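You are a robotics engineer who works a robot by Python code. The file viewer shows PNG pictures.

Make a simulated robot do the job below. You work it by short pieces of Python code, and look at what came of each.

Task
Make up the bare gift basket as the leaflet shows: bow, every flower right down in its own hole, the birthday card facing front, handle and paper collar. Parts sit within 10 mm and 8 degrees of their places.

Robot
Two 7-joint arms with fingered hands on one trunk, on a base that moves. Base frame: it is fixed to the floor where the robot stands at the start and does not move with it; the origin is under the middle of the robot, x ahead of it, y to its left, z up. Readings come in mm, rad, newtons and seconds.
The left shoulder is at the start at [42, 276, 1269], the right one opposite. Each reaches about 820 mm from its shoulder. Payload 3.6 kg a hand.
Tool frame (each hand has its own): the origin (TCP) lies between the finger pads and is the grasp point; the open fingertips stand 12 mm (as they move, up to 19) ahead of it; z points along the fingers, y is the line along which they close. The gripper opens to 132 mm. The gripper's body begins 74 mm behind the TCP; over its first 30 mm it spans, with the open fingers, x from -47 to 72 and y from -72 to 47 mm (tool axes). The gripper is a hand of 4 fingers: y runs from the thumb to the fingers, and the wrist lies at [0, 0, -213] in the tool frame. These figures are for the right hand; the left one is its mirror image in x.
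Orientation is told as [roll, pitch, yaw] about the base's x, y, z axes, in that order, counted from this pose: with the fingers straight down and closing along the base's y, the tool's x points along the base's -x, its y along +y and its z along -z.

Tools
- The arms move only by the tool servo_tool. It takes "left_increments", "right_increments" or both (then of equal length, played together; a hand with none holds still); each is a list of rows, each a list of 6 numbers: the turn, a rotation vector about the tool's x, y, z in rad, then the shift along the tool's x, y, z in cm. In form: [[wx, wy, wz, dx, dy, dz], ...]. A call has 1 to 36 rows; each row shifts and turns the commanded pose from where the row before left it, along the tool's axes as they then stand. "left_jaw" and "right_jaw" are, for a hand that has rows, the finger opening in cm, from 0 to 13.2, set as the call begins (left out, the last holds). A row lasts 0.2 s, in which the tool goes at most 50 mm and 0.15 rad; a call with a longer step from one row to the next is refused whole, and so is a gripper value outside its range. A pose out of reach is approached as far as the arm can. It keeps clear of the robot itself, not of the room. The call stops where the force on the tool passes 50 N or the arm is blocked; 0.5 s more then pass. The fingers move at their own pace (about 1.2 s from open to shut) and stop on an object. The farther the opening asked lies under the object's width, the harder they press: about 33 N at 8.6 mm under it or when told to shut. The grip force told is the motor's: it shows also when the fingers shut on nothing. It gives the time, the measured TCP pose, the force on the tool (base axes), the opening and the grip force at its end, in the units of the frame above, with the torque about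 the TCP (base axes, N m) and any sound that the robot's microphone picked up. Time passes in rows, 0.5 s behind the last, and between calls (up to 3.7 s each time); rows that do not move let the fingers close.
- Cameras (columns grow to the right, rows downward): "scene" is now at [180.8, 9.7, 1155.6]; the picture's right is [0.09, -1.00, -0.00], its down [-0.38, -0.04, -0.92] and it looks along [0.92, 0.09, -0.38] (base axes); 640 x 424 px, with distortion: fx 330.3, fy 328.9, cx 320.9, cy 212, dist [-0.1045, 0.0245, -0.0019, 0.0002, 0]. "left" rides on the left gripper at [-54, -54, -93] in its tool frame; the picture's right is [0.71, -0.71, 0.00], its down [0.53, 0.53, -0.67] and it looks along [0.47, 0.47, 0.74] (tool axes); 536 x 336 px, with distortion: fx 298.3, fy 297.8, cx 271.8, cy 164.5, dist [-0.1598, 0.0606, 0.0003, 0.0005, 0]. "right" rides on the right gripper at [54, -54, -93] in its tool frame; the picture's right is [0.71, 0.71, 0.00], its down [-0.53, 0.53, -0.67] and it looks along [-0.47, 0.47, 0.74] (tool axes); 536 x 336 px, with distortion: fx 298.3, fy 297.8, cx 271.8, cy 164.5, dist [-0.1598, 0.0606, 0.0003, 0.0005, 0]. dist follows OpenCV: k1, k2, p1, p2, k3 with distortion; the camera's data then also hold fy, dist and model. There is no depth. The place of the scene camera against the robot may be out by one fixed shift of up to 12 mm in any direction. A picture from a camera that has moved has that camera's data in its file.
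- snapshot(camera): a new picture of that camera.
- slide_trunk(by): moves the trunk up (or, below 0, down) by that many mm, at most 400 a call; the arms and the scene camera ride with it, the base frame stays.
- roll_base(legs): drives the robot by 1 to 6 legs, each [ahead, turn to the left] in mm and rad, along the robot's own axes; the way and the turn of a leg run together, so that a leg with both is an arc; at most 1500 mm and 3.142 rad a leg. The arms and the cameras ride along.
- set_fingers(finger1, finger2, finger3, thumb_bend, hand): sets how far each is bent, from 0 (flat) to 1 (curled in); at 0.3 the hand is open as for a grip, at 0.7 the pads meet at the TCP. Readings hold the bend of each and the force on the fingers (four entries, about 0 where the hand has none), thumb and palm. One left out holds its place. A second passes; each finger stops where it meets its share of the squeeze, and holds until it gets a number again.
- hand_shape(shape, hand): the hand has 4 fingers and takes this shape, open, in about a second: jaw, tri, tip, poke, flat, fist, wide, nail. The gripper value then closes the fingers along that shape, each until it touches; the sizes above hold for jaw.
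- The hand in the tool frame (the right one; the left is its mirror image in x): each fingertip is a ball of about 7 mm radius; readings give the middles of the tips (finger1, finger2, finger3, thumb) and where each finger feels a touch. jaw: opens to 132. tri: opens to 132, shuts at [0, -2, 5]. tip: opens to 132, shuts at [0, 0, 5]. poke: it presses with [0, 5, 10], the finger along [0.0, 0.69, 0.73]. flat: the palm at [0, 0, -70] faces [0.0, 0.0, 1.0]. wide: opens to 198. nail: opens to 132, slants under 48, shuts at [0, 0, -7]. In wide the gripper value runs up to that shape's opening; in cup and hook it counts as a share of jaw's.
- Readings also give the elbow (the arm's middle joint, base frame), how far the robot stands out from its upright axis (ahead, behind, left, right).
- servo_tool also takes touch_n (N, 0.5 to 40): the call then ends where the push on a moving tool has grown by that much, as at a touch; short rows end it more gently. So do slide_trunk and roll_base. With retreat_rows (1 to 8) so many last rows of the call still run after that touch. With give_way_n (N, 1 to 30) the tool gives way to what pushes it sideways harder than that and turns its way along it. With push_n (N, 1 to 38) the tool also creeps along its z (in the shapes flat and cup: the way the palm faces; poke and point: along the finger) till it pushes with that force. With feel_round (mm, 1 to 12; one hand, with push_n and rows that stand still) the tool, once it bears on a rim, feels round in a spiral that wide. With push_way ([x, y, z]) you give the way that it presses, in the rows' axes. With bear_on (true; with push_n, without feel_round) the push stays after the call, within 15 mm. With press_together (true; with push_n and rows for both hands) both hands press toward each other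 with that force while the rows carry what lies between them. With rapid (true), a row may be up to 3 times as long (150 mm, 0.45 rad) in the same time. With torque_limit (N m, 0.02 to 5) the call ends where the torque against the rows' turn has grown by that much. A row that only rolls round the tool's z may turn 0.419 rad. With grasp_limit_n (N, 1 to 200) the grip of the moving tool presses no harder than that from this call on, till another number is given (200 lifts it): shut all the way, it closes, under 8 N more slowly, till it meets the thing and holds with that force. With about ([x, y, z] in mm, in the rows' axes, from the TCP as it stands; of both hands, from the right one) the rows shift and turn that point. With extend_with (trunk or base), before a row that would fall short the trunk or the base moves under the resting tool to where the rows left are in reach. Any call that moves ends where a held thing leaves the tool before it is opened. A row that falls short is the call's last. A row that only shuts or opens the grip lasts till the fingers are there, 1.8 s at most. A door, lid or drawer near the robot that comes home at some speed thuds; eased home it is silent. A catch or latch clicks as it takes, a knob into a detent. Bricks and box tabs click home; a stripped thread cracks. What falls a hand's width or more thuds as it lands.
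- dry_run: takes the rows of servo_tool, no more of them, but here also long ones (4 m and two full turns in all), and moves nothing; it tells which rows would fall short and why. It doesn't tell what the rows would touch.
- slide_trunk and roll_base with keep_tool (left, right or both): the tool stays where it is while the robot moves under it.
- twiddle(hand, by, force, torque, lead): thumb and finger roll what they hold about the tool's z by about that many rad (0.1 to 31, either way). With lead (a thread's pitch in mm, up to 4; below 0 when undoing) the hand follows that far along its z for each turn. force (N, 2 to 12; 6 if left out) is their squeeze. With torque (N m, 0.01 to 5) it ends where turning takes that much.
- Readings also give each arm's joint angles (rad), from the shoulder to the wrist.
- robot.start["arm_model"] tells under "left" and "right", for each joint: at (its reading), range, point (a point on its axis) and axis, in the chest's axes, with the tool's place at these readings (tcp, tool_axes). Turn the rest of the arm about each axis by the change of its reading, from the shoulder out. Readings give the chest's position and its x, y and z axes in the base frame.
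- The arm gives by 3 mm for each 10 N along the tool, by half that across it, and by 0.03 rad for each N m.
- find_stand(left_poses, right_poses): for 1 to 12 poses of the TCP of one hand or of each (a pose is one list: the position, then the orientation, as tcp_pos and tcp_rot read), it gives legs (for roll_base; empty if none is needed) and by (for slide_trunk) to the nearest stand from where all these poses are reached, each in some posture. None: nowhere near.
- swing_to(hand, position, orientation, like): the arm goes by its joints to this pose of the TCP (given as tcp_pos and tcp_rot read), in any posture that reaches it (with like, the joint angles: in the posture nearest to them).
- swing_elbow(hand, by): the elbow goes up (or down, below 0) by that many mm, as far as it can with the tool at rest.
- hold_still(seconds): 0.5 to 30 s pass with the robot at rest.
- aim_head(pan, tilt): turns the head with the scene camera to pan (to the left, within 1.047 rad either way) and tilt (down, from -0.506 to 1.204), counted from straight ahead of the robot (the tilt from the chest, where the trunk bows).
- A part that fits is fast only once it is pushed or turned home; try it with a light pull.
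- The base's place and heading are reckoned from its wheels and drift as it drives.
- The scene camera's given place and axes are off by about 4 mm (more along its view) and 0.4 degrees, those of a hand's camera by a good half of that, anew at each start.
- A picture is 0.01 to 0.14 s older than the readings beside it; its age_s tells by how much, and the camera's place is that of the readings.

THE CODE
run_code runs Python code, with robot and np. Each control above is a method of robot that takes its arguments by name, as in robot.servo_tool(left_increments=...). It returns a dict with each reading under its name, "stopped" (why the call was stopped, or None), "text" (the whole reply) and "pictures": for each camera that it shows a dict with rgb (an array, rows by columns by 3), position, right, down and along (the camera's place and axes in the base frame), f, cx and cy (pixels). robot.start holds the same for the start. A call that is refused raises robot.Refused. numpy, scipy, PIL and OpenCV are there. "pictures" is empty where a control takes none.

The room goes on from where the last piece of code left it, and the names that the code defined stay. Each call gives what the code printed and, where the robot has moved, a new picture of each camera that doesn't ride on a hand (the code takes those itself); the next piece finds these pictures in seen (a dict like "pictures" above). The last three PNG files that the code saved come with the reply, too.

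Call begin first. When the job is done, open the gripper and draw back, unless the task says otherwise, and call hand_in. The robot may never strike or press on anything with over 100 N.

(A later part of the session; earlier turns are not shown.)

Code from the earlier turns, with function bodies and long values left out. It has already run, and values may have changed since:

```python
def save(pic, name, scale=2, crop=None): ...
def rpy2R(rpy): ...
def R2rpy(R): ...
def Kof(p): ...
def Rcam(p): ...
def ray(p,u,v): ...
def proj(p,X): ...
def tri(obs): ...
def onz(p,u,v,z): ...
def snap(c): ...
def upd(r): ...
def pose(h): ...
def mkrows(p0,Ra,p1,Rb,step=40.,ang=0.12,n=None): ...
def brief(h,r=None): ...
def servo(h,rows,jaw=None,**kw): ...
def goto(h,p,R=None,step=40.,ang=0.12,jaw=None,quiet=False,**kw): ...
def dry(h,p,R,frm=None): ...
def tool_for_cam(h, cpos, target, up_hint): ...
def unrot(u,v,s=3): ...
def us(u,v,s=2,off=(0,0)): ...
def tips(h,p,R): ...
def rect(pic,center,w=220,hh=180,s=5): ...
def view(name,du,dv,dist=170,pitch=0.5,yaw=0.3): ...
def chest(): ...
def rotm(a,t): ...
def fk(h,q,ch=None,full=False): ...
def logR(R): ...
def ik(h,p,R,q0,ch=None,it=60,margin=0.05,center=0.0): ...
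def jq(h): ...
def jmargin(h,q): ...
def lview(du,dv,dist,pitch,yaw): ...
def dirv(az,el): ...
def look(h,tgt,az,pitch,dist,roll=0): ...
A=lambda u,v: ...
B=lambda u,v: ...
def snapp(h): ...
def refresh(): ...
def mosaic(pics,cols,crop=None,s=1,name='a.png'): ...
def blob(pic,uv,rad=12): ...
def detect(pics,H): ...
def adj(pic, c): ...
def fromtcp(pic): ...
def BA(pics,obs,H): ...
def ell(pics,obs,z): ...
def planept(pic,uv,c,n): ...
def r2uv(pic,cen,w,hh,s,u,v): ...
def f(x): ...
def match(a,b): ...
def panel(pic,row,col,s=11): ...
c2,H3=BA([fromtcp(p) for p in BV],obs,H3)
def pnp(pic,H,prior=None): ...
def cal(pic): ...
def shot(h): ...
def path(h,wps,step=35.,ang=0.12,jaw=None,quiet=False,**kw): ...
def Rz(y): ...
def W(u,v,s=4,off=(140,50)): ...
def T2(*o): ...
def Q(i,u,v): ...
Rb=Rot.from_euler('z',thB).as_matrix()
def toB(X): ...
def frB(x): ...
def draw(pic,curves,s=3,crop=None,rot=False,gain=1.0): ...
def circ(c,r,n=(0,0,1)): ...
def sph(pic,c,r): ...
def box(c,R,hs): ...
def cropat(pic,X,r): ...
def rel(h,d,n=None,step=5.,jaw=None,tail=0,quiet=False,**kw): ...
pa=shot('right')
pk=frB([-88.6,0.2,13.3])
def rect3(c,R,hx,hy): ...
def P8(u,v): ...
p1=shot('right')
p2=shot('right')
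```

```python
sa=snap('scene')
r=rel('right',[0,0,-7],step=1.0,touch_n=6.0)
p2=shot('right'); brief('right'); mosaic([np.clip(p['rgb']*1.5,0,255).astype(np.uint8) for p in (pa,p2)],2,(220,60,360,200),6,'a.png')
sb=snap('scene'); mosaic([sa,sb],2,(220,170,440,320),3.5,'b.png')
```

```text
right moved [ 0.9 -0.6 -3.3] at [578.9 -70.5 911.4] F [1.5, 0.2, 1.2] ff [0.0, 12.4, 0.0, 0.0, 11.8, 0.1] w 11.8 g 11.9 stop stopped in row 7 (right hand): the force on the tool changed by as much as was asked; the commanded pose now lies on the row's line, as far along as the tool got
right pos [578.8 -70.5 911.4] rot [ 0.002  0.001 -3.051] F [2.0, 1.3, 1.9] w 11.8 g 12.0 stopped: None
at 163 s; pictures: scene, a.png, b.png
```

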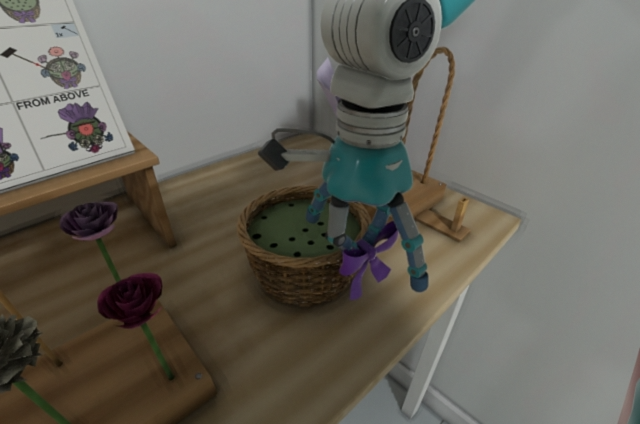

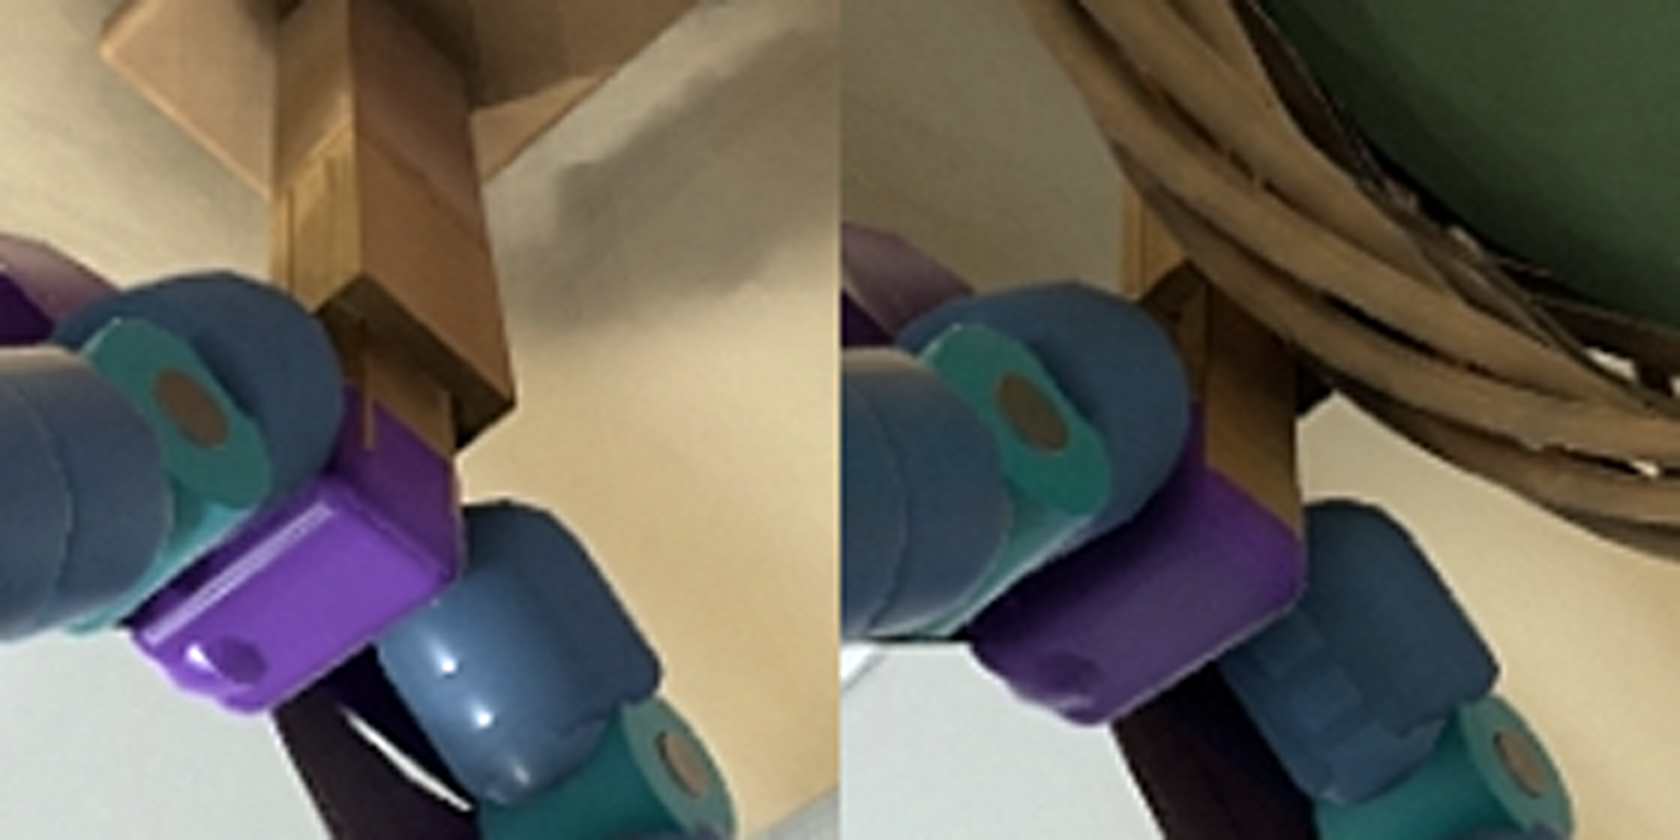

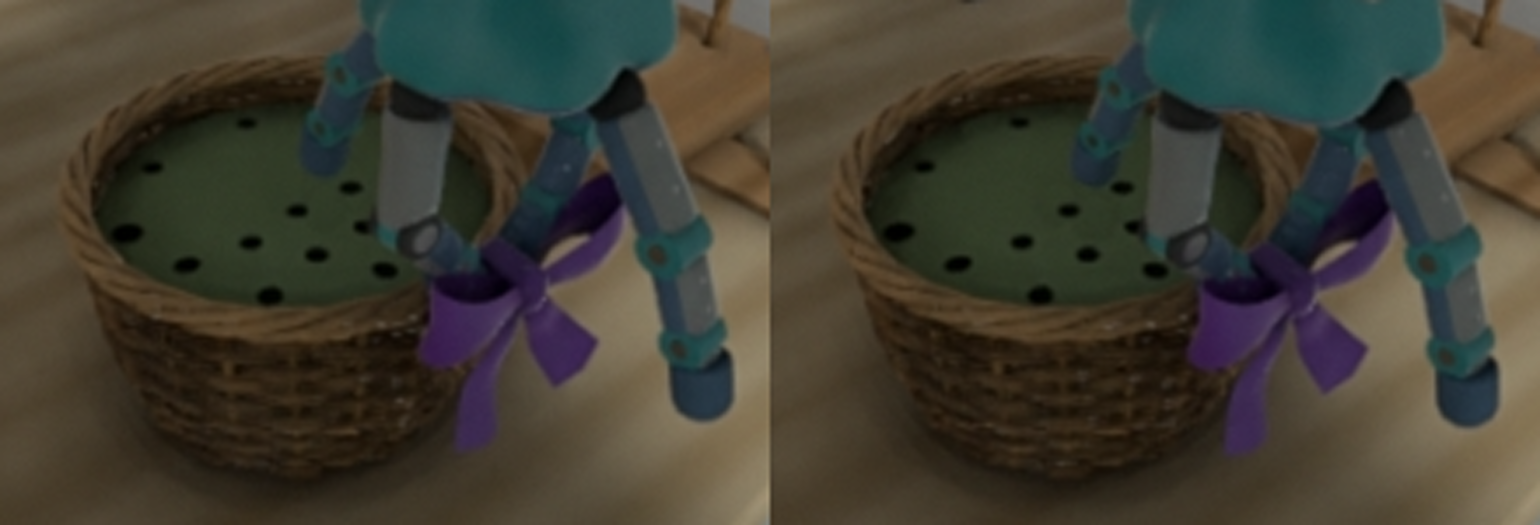

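```python
rel('right',[1.0,0.5,0],step=2,tail=3,jaw=0.0,grasp_limit_n=28)
r=rel('right',[0,0,-8],step=1.0,touch_n=10.0)
p2=shot('right'); brief('right'); mosaic([np.clip(p['rgb']*1.5,0,255).astype(np.uint8) for p in (pa,p2)],2,(220,60,360,200),6,'a.png')
sb=snap('scene'); mosaic([sa,sb],2,(220,170,440,320),3.5,'b.png')
```

```text
right moved [ 0.   0.1 -0.3] at [578.8 -70.4 911.1] F [2.2, 1.4, 1.3] ff [0.0, 26.1, 0.1, 0.1, 25.7, 0.1] w 11.5 g 28.4 stop None
right moved [ 0.6  1.1 -7.5] at [579.4 -69.3 903.6] F [-1.4, -0.5, 4.4] ff [0.1, 21.1, 0.0, 0.1, 20.1, 0.1] w 11.2 g 27.8 stop None
right pos [579.4 -69.1 903.4] rot [ 0.004  0.    -3.051] F [0.5, 0.3, 4.3] w 11.5 g 28.4 stopped: None
at 167 s; pictures: scene, a.png, b.png
```

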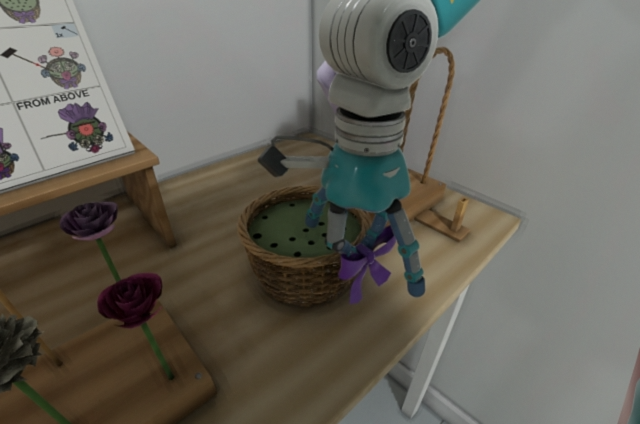

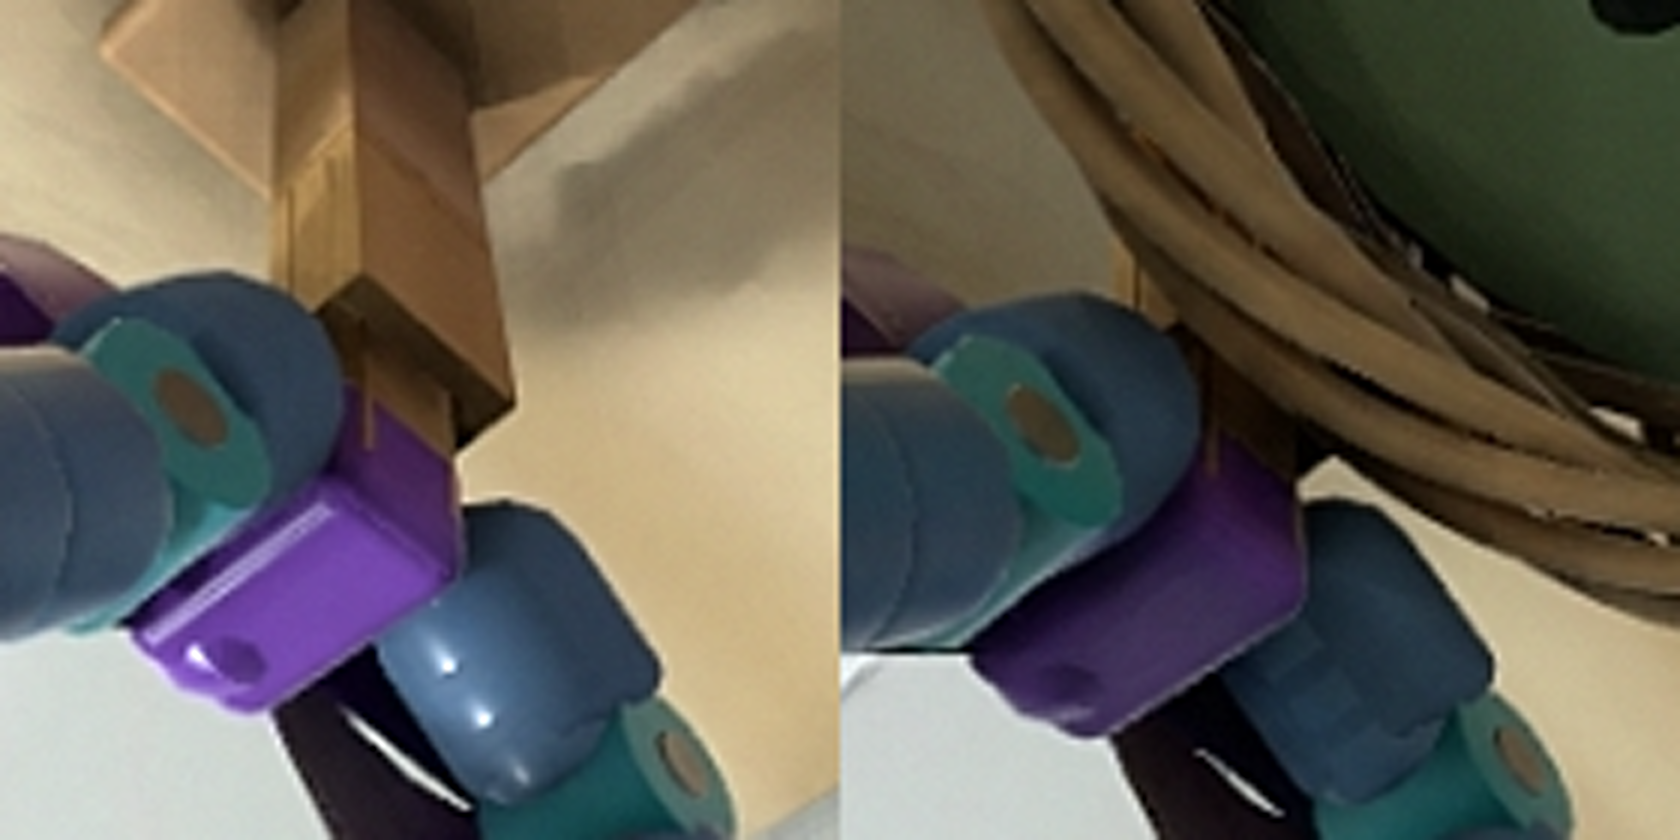

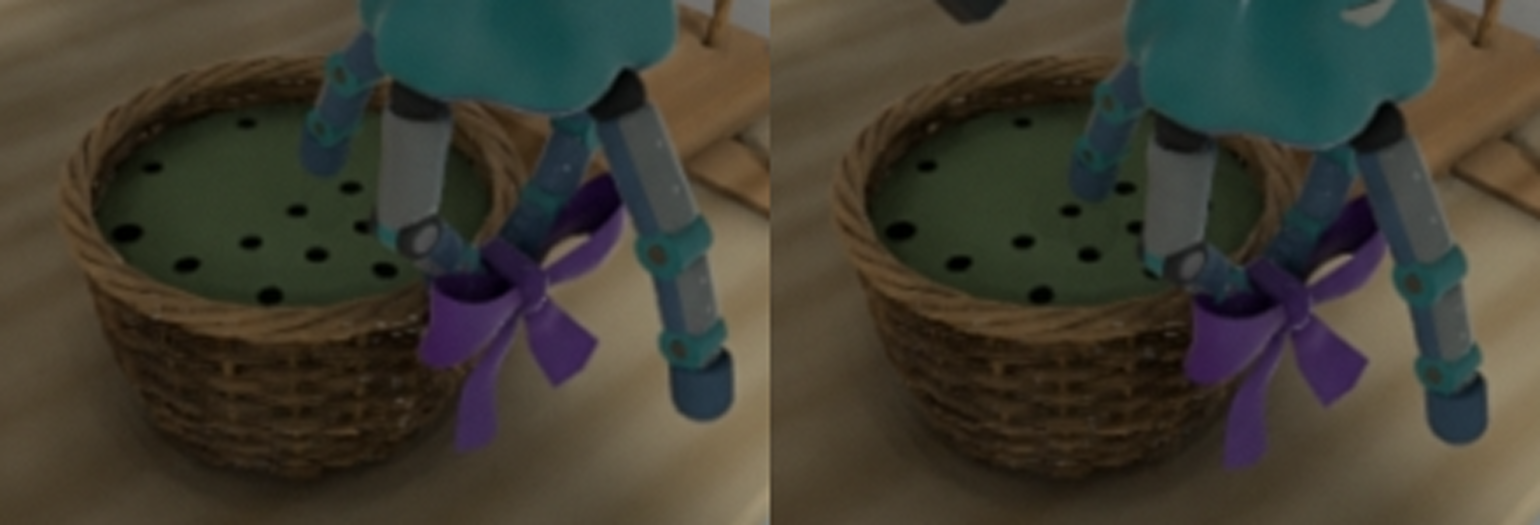

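```python
r=rel('right',[0,0,-5],step=0.7,touch_n=5.0)
p3=shot('right'); brief('right'); mosaic([np.clip(p['rgb']*1.9,0,255).astype(np.uint8) for p in (p2,p3)],2,(220,60,360,200),6,'a.png')
sb=snap('scene'); mosaic([sa,sb],2,(220,170,440,320),3.5,'b.png')
```

```text
right moved [-0.2 -0.4 -0.2] at [579.2 -69.5 903.2] F [-0.3, 0.8, 3.6] ff [0.1, 28.6, 0.1, 0.0, 28.1, 0.0] w 11.5 g 27.9 stop stopped in row 5 (right hand): the force on the tool changed by as much as was asked; the commanded pose now lies on the row's line, as far along as the tool got
right pos [579.2 -69.5 903.2] rot [ 0.004  0.    -3.051] F [0.8, -0.9, 3.3] w 11.5 g 28.1 stopped: None
at 169 s; pictures: scene, a.png, b.png
```

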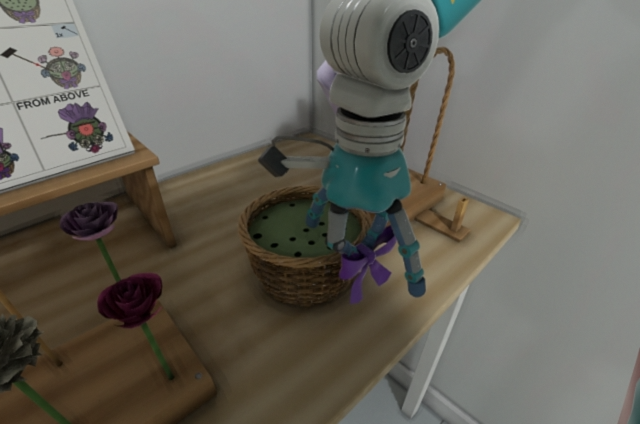

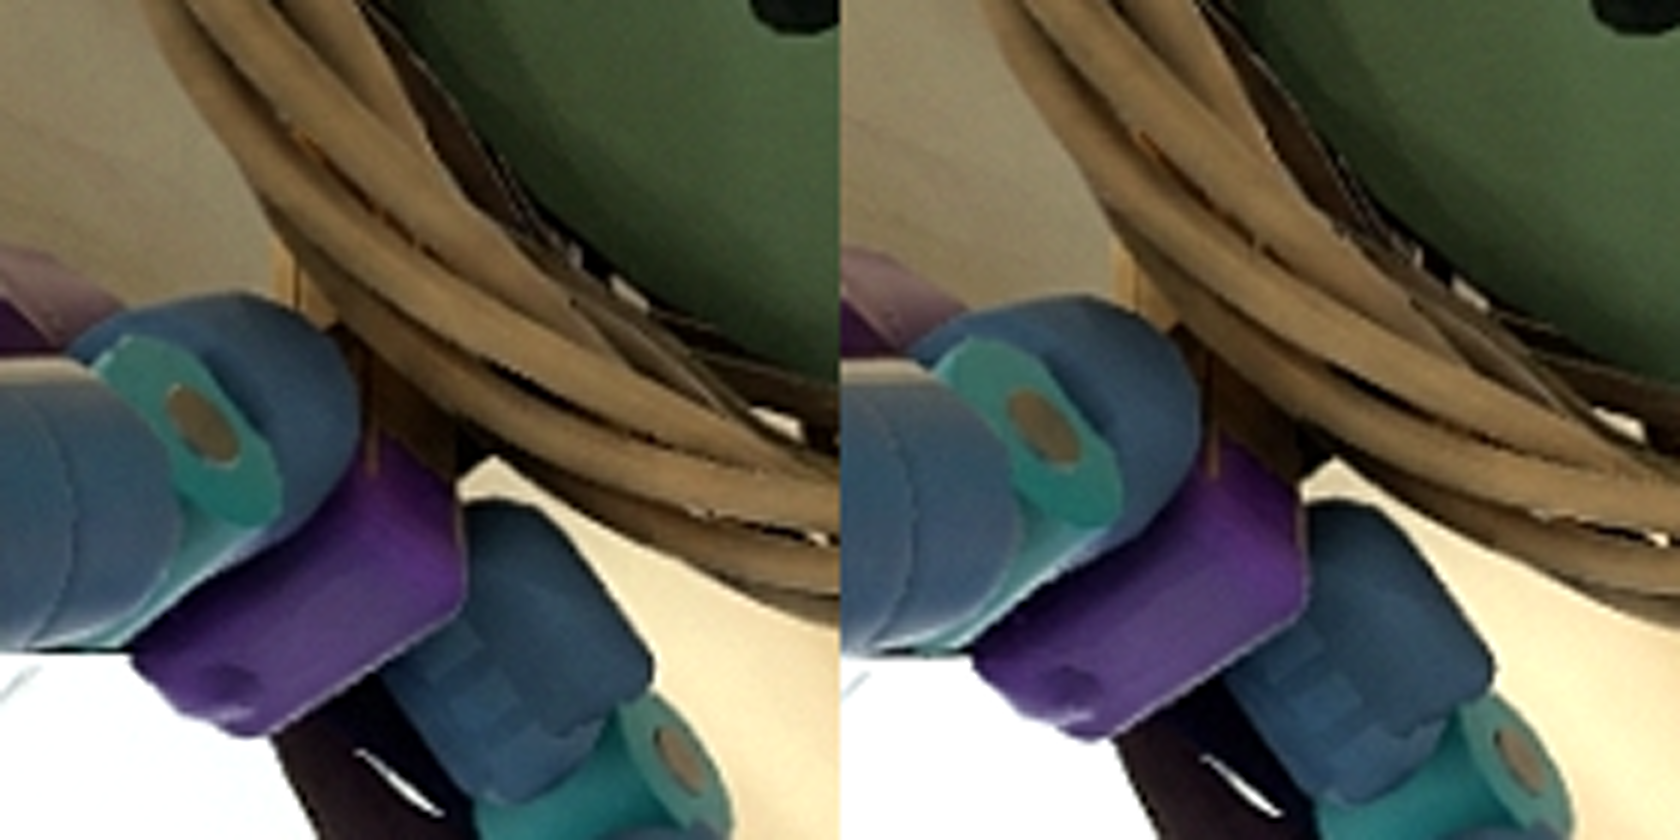

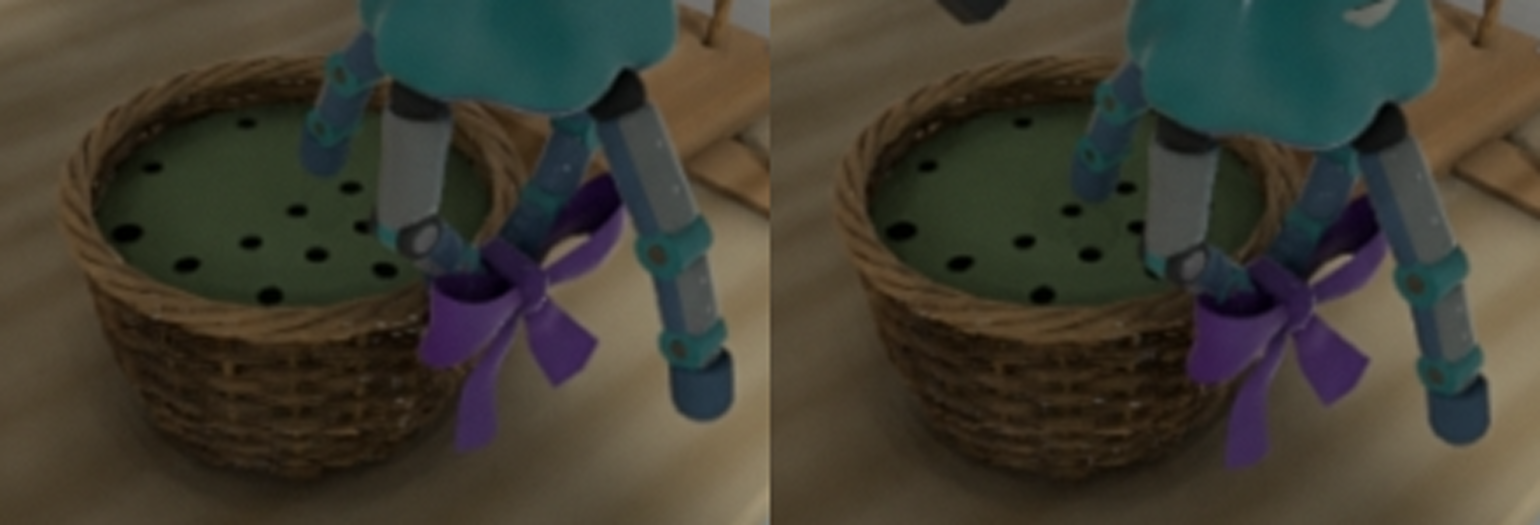

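```python
rel('right',[0,0,1],step=1,tail=1)
servo('right',[[0]*6]*5,2.6); brief('right')
rel('right',[0,0,70],step=6)
upd(robot.hand_shape(shape='jaw',hand='right'))
p,R=look('right',pk+[-5,0,5],-1.75,0.6,230); print(p,tips('right',p,R))
path('right',[(p+[0,-20,60],R)],step=25)
pic=shot('right'); save(np.rot90(pic['rgb'],2).copy(),'a.png',3)
```

```text
right moved [-0.2 -1.6  1.7] at [579.  -71.1 904.9] F [0.5, 0.0, 1.5] ff [0.0, 15.2, 0.0, 0.0, 14.1, 0.1] w 11.4 g 12.5 stop None
right pos [579.3 -71.1 904.9] rot [ 0.002  0.001 -3.051] F [0.9, -0.3, 0.6] w 22.3 g 3.2 stopped: None
right moved [-0.1  1.6 17.5] at [579.2 -69.5 922.4] F [-0.4, 0.0, -0.5] ff [0.0, 0.0, 0.0, 0.1, 0.0, 0.0] w 24.4 g 0.1 stop stopped in row 5 (right hand): the held thing left the tool; the commanded pose is now the measured one
[594.294  22.432 954.748] [[654.34   62.794 937.577]
 [634.388 -36.015 960.93 ]
 [537.42  -17.531 958.205]
 [554.056  77.674 936.68 ]]
right at [ 593.8    2.3 1014.9] err [-0.5 -0.1  0.2] angerr 0.28 F [0.3, 0.0, 0.0] w 130.7 stop None q [ 1.74  0.93 -1.8   2.14 -1.46  1.32 -0.62]
at 177 s; pictures: scene, a.png
```

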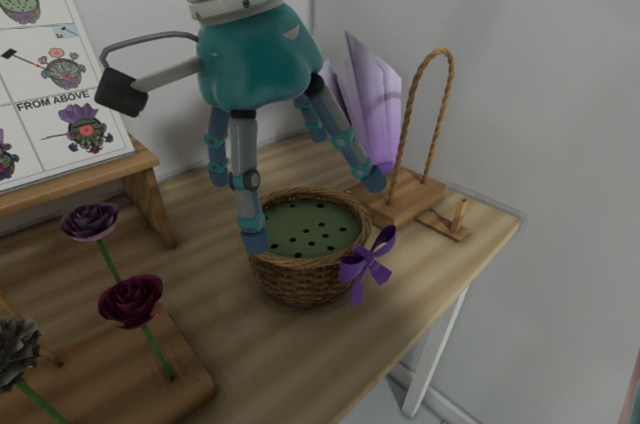

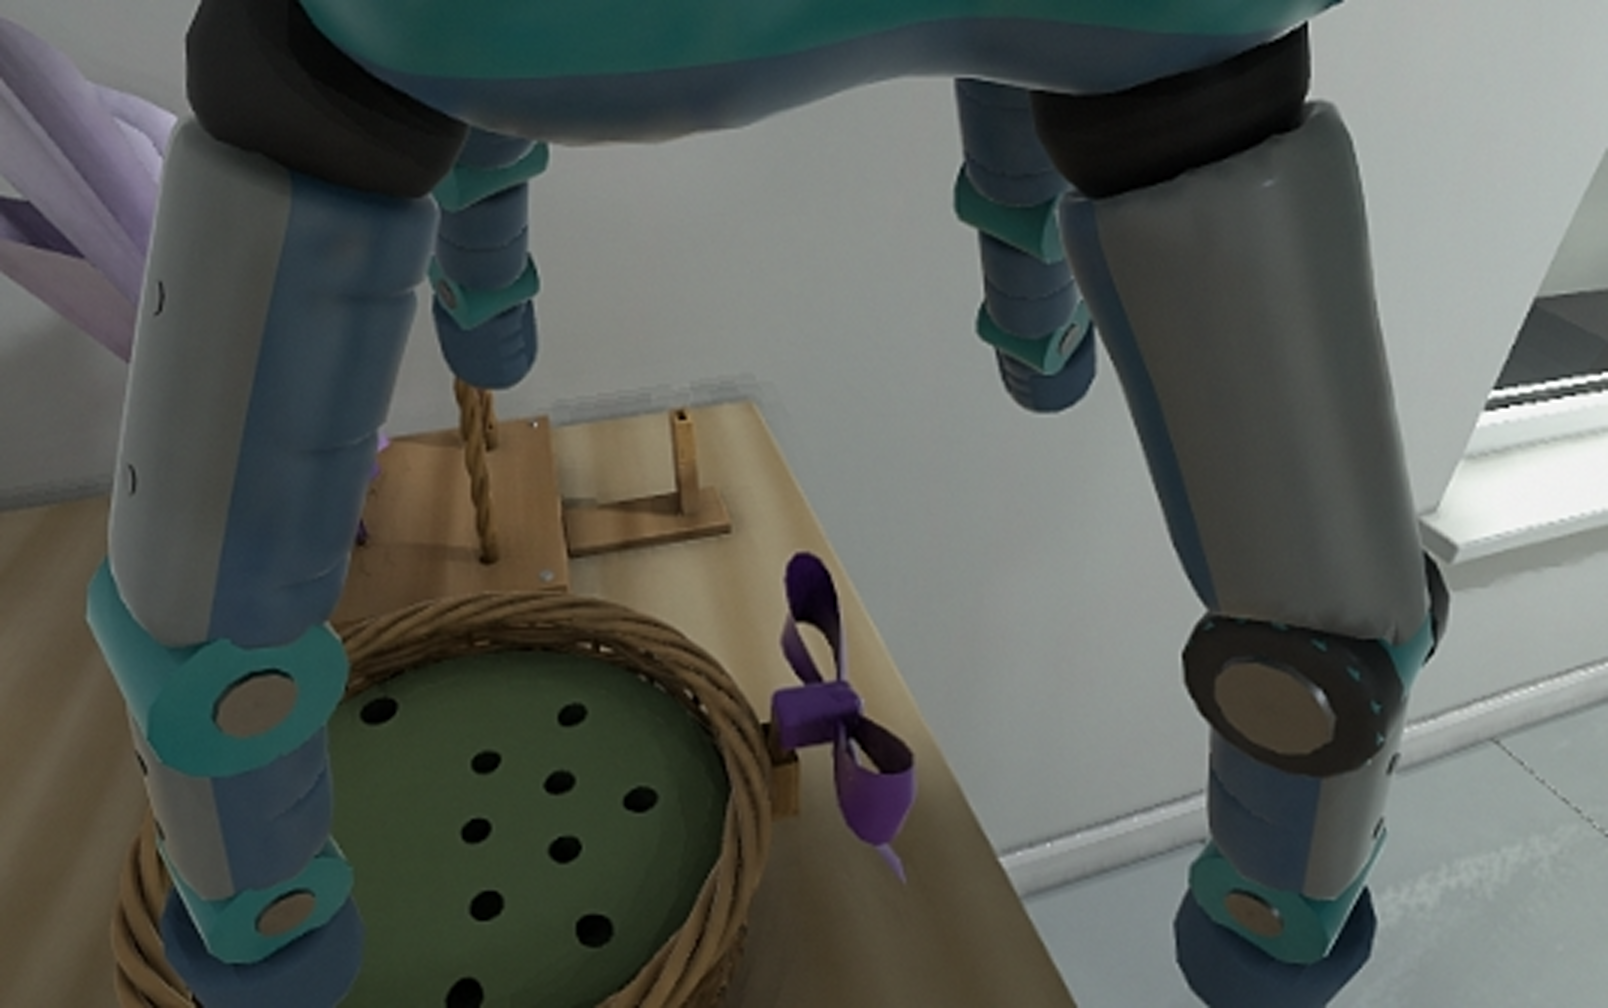

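```python
v1,e,n=pnp(pic,H3,prior=0.004); print(n,e,v1['position']-pic['position'])
p,R=look('right',pk+[-5,0,5],-1.45,0.35,235); print(p,tips('right',p,R))
p,R=look('right',pk+[-5,0,5],-1.0,0.4,230); print(p,tips('right',p,R),ik('right',p,R,jq('right')))
```

```text
9 0.11863483131679883 [-3.61  -1.4    2.411]
[564.206  38.778 931.362] [[610.278  88.074 902.219]
 [621.6    -2.014 950.908]
 [522.083 -13.058 946.584]
 [508.134  75.757 902.587]]
[521.57   16.293 934.88 ] [[540.856  81.902 907.942]
 [591.489   3.755 952.032]
 [506.568 -49.295 947.765]
 [454.248  26.367 908.313]] (array([ 1.666,  0.527, -1.997,  2.327, -1.913,  1.403, -0.65 ]), np.float64(0.0012835414478035764), np.float64(4.479288361848753e-06))
at 177 s; pictures: none, as the robot has not moved
```

```python
path('right',[([530,10,990],R),(p,R)],step=25)
v2=shot('right'); o,e,n=pnp(v2,H3,prior=0.004); print(n,e,o['position']-v2['position'])
if n>=4: v2=o
b2=pk+Rb@[-10.7,0,11]
cv_=[(box(b2,Rb,[12,6,7]),(255,255,0)),(box(pk-[0,0,12],Rb,[4.8,8.3,12]),(0,255,0))]
mosaic([draw(w,cv_,9,cropat(w,b2,42),gain=1.3,rot=True) for w in (v1,v2)],2,None,1,'a.png')
```

```text
right at [522.7  16.1 934.4] err [ 1.1 -0.2 -0.5] angerr 0.05 F [0.0, -1.1, 0.0] w 130.7 stop None q [ 1.65  0.54 -1.98  2.33 -1.92  1.43 -0.66]
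5 0.10786632737300843 [-1.045 -1.009  0.648]
at 180 s; pictures: scene, a.png
```

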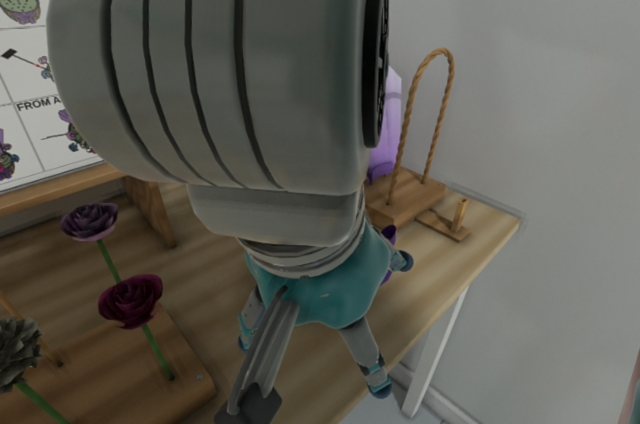

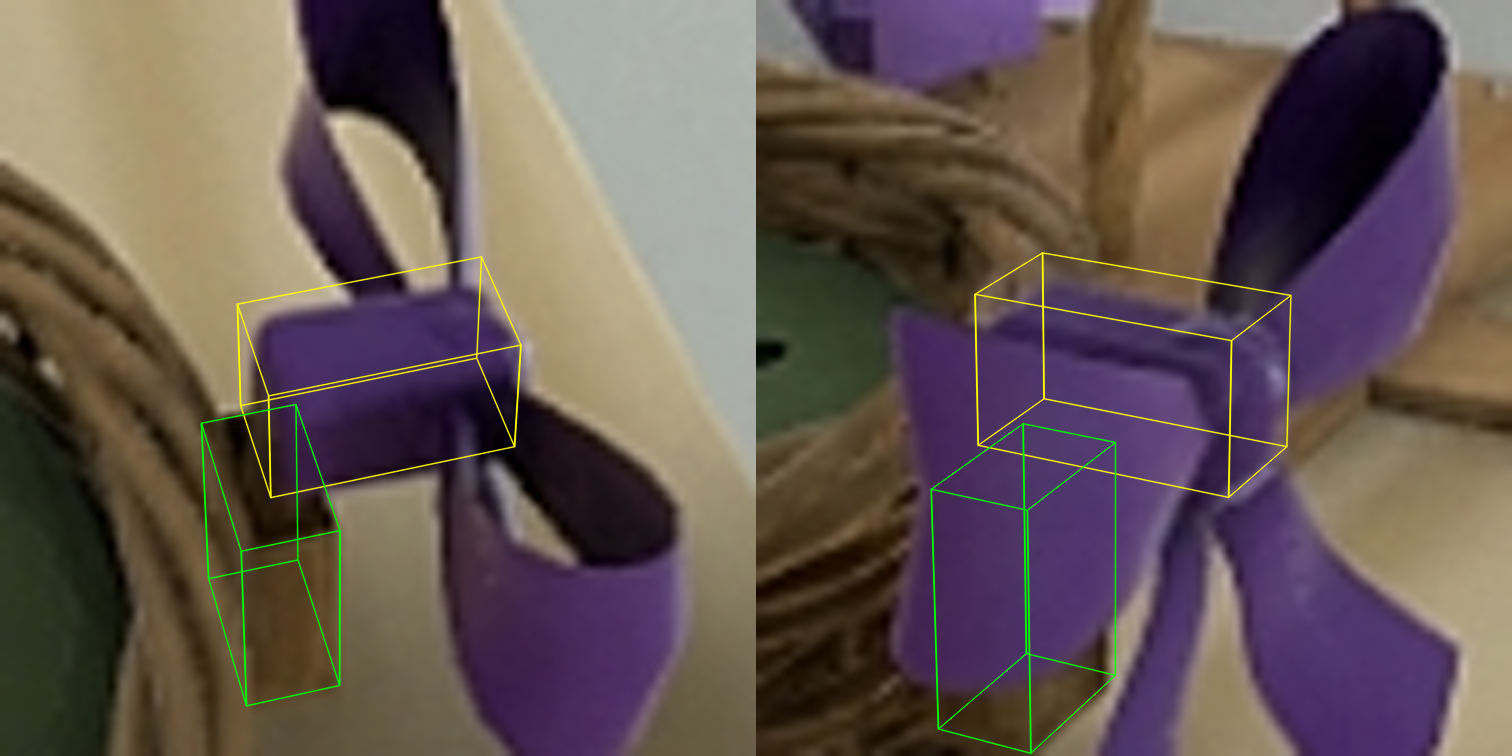

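```python
STOP=[]
path('right',[([560,-60,1060],Rz(3.0)),([600,-40,1130],Rz(1.5)),([600,0,1140],Rz(0.6))])
FV=[]
for tgt,az,pitch,dist in [([650,190,900],1.65,0.75,340),([640,300,900],1.65,0.85,400),([640,260,900],0.8,1.0,380)]:
    p,R=look('right',tgt,az,pitch,dist); print(p.round(),tips('right',p,R)[:,2].min(),ik('right',p,R,jq('right')))
upd(robot.aim_head(pan=0.25,tilt=0.65)); sF=snap('scene'); save(sF,'a.png',2.5)
```

```text
right at [ 598.6    1.6 1139.9] err [-1.4  1.6 -0.1] angerr 0.17 F [-0.4, -0.1, -0.4] w 130.7 stop None q [ 2.08  1.21 -1.82  2.19 -1.14  1.24  2.28]
[ 664.   25. 1046.] 1035.713753292812 (array([ 1.81 ,  1.038, -1.85 ,  1.95 , -1.286,  1.041,  1.919]), np.float64(0.005283692855296229), np.float64(1.2150127081064227e-05))
[ 656.  111. 1106.] 1097.618509681105 (array([ 1.969,  0.784, -1.767,  1.801, -1.145,  1.213,  2.049]), np.float64(0.004524499014875699), np.float64(4.9158780366840775e-06))
[ 539.  155. 1116.] 1099.6957124848166 (array([ 2.357,  0.538, -2.011,  1.948, -0.704,  1.005,  2.936]), np.float64(0.0005446509333275768), np.float64(1.3534625441667009e-06))
at 189 s; pictures: scene, a.png
```

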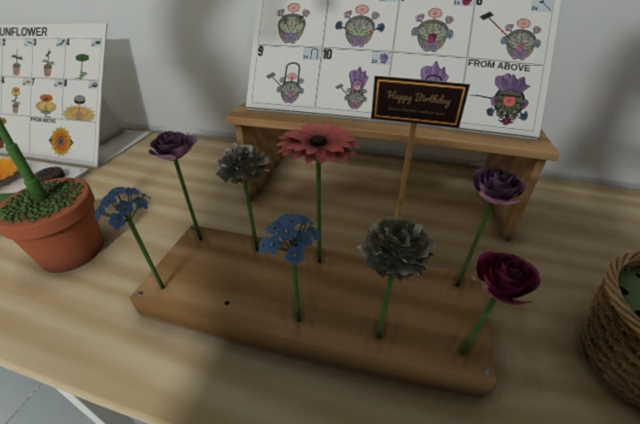

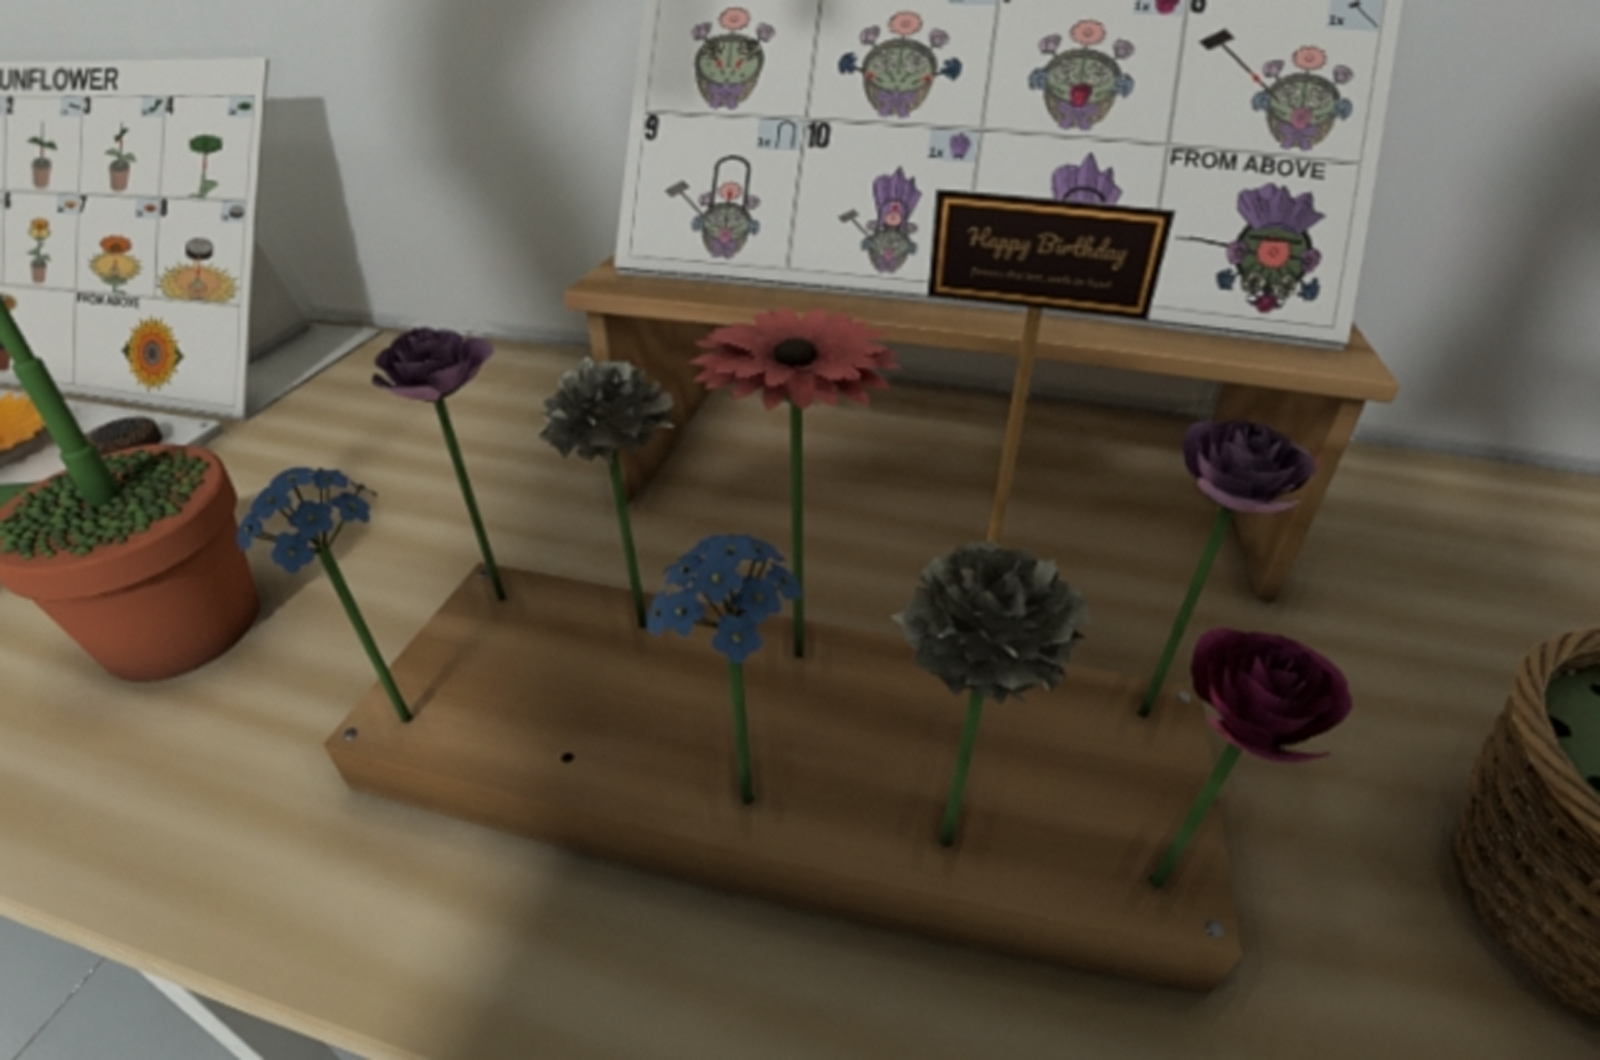

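```python
for tgt,az,pitch,dist in [([650,190,900],1.65,0.75,340),([640,300,900],1.65,0.85,420),([640,260,900],0.95,1.0,380)]:
    p,R=look('right',tgt,az,pitch,dist); path('right',[(p,R)]); FV.append(shot('right'))
for i,nm in enumerate('abc'): save(np.rot90(FV[i]['rgb'],2).copy(),nm+'.png',4,(110,40,430,330))
```

```text
right at [ 664.3   26.6 1044.3] err [ 0.3  1.1 -1.4] angerr 0.31 F [0.5, -0.2, 0.2] w 130.7 stop None q [ 1.8   1.05 -1.83  1.96 -1.29  1.05  1.93]
right at [ 655.7   96.9 1123.4] err [-1.3 -1.2  1.9] angerr 0.15 F [0.1, -0.2, -0.2] w 130.7 stop None q [ 1.98  0.85 -1.75  1.84 -1.14  1.24  2.04]
right at [ 558.   139.6 1114.9] err [ 1.9 -1.4 -0.7] angerr 0.43 F [0.3, 0.1, 0.1] w 130.7 stop None q [ 2.17  0.64 -1.83  1.96 -0.94  1.18  2.93]
at 194 s; pictures: scene, a.png, b.png, c.png
```

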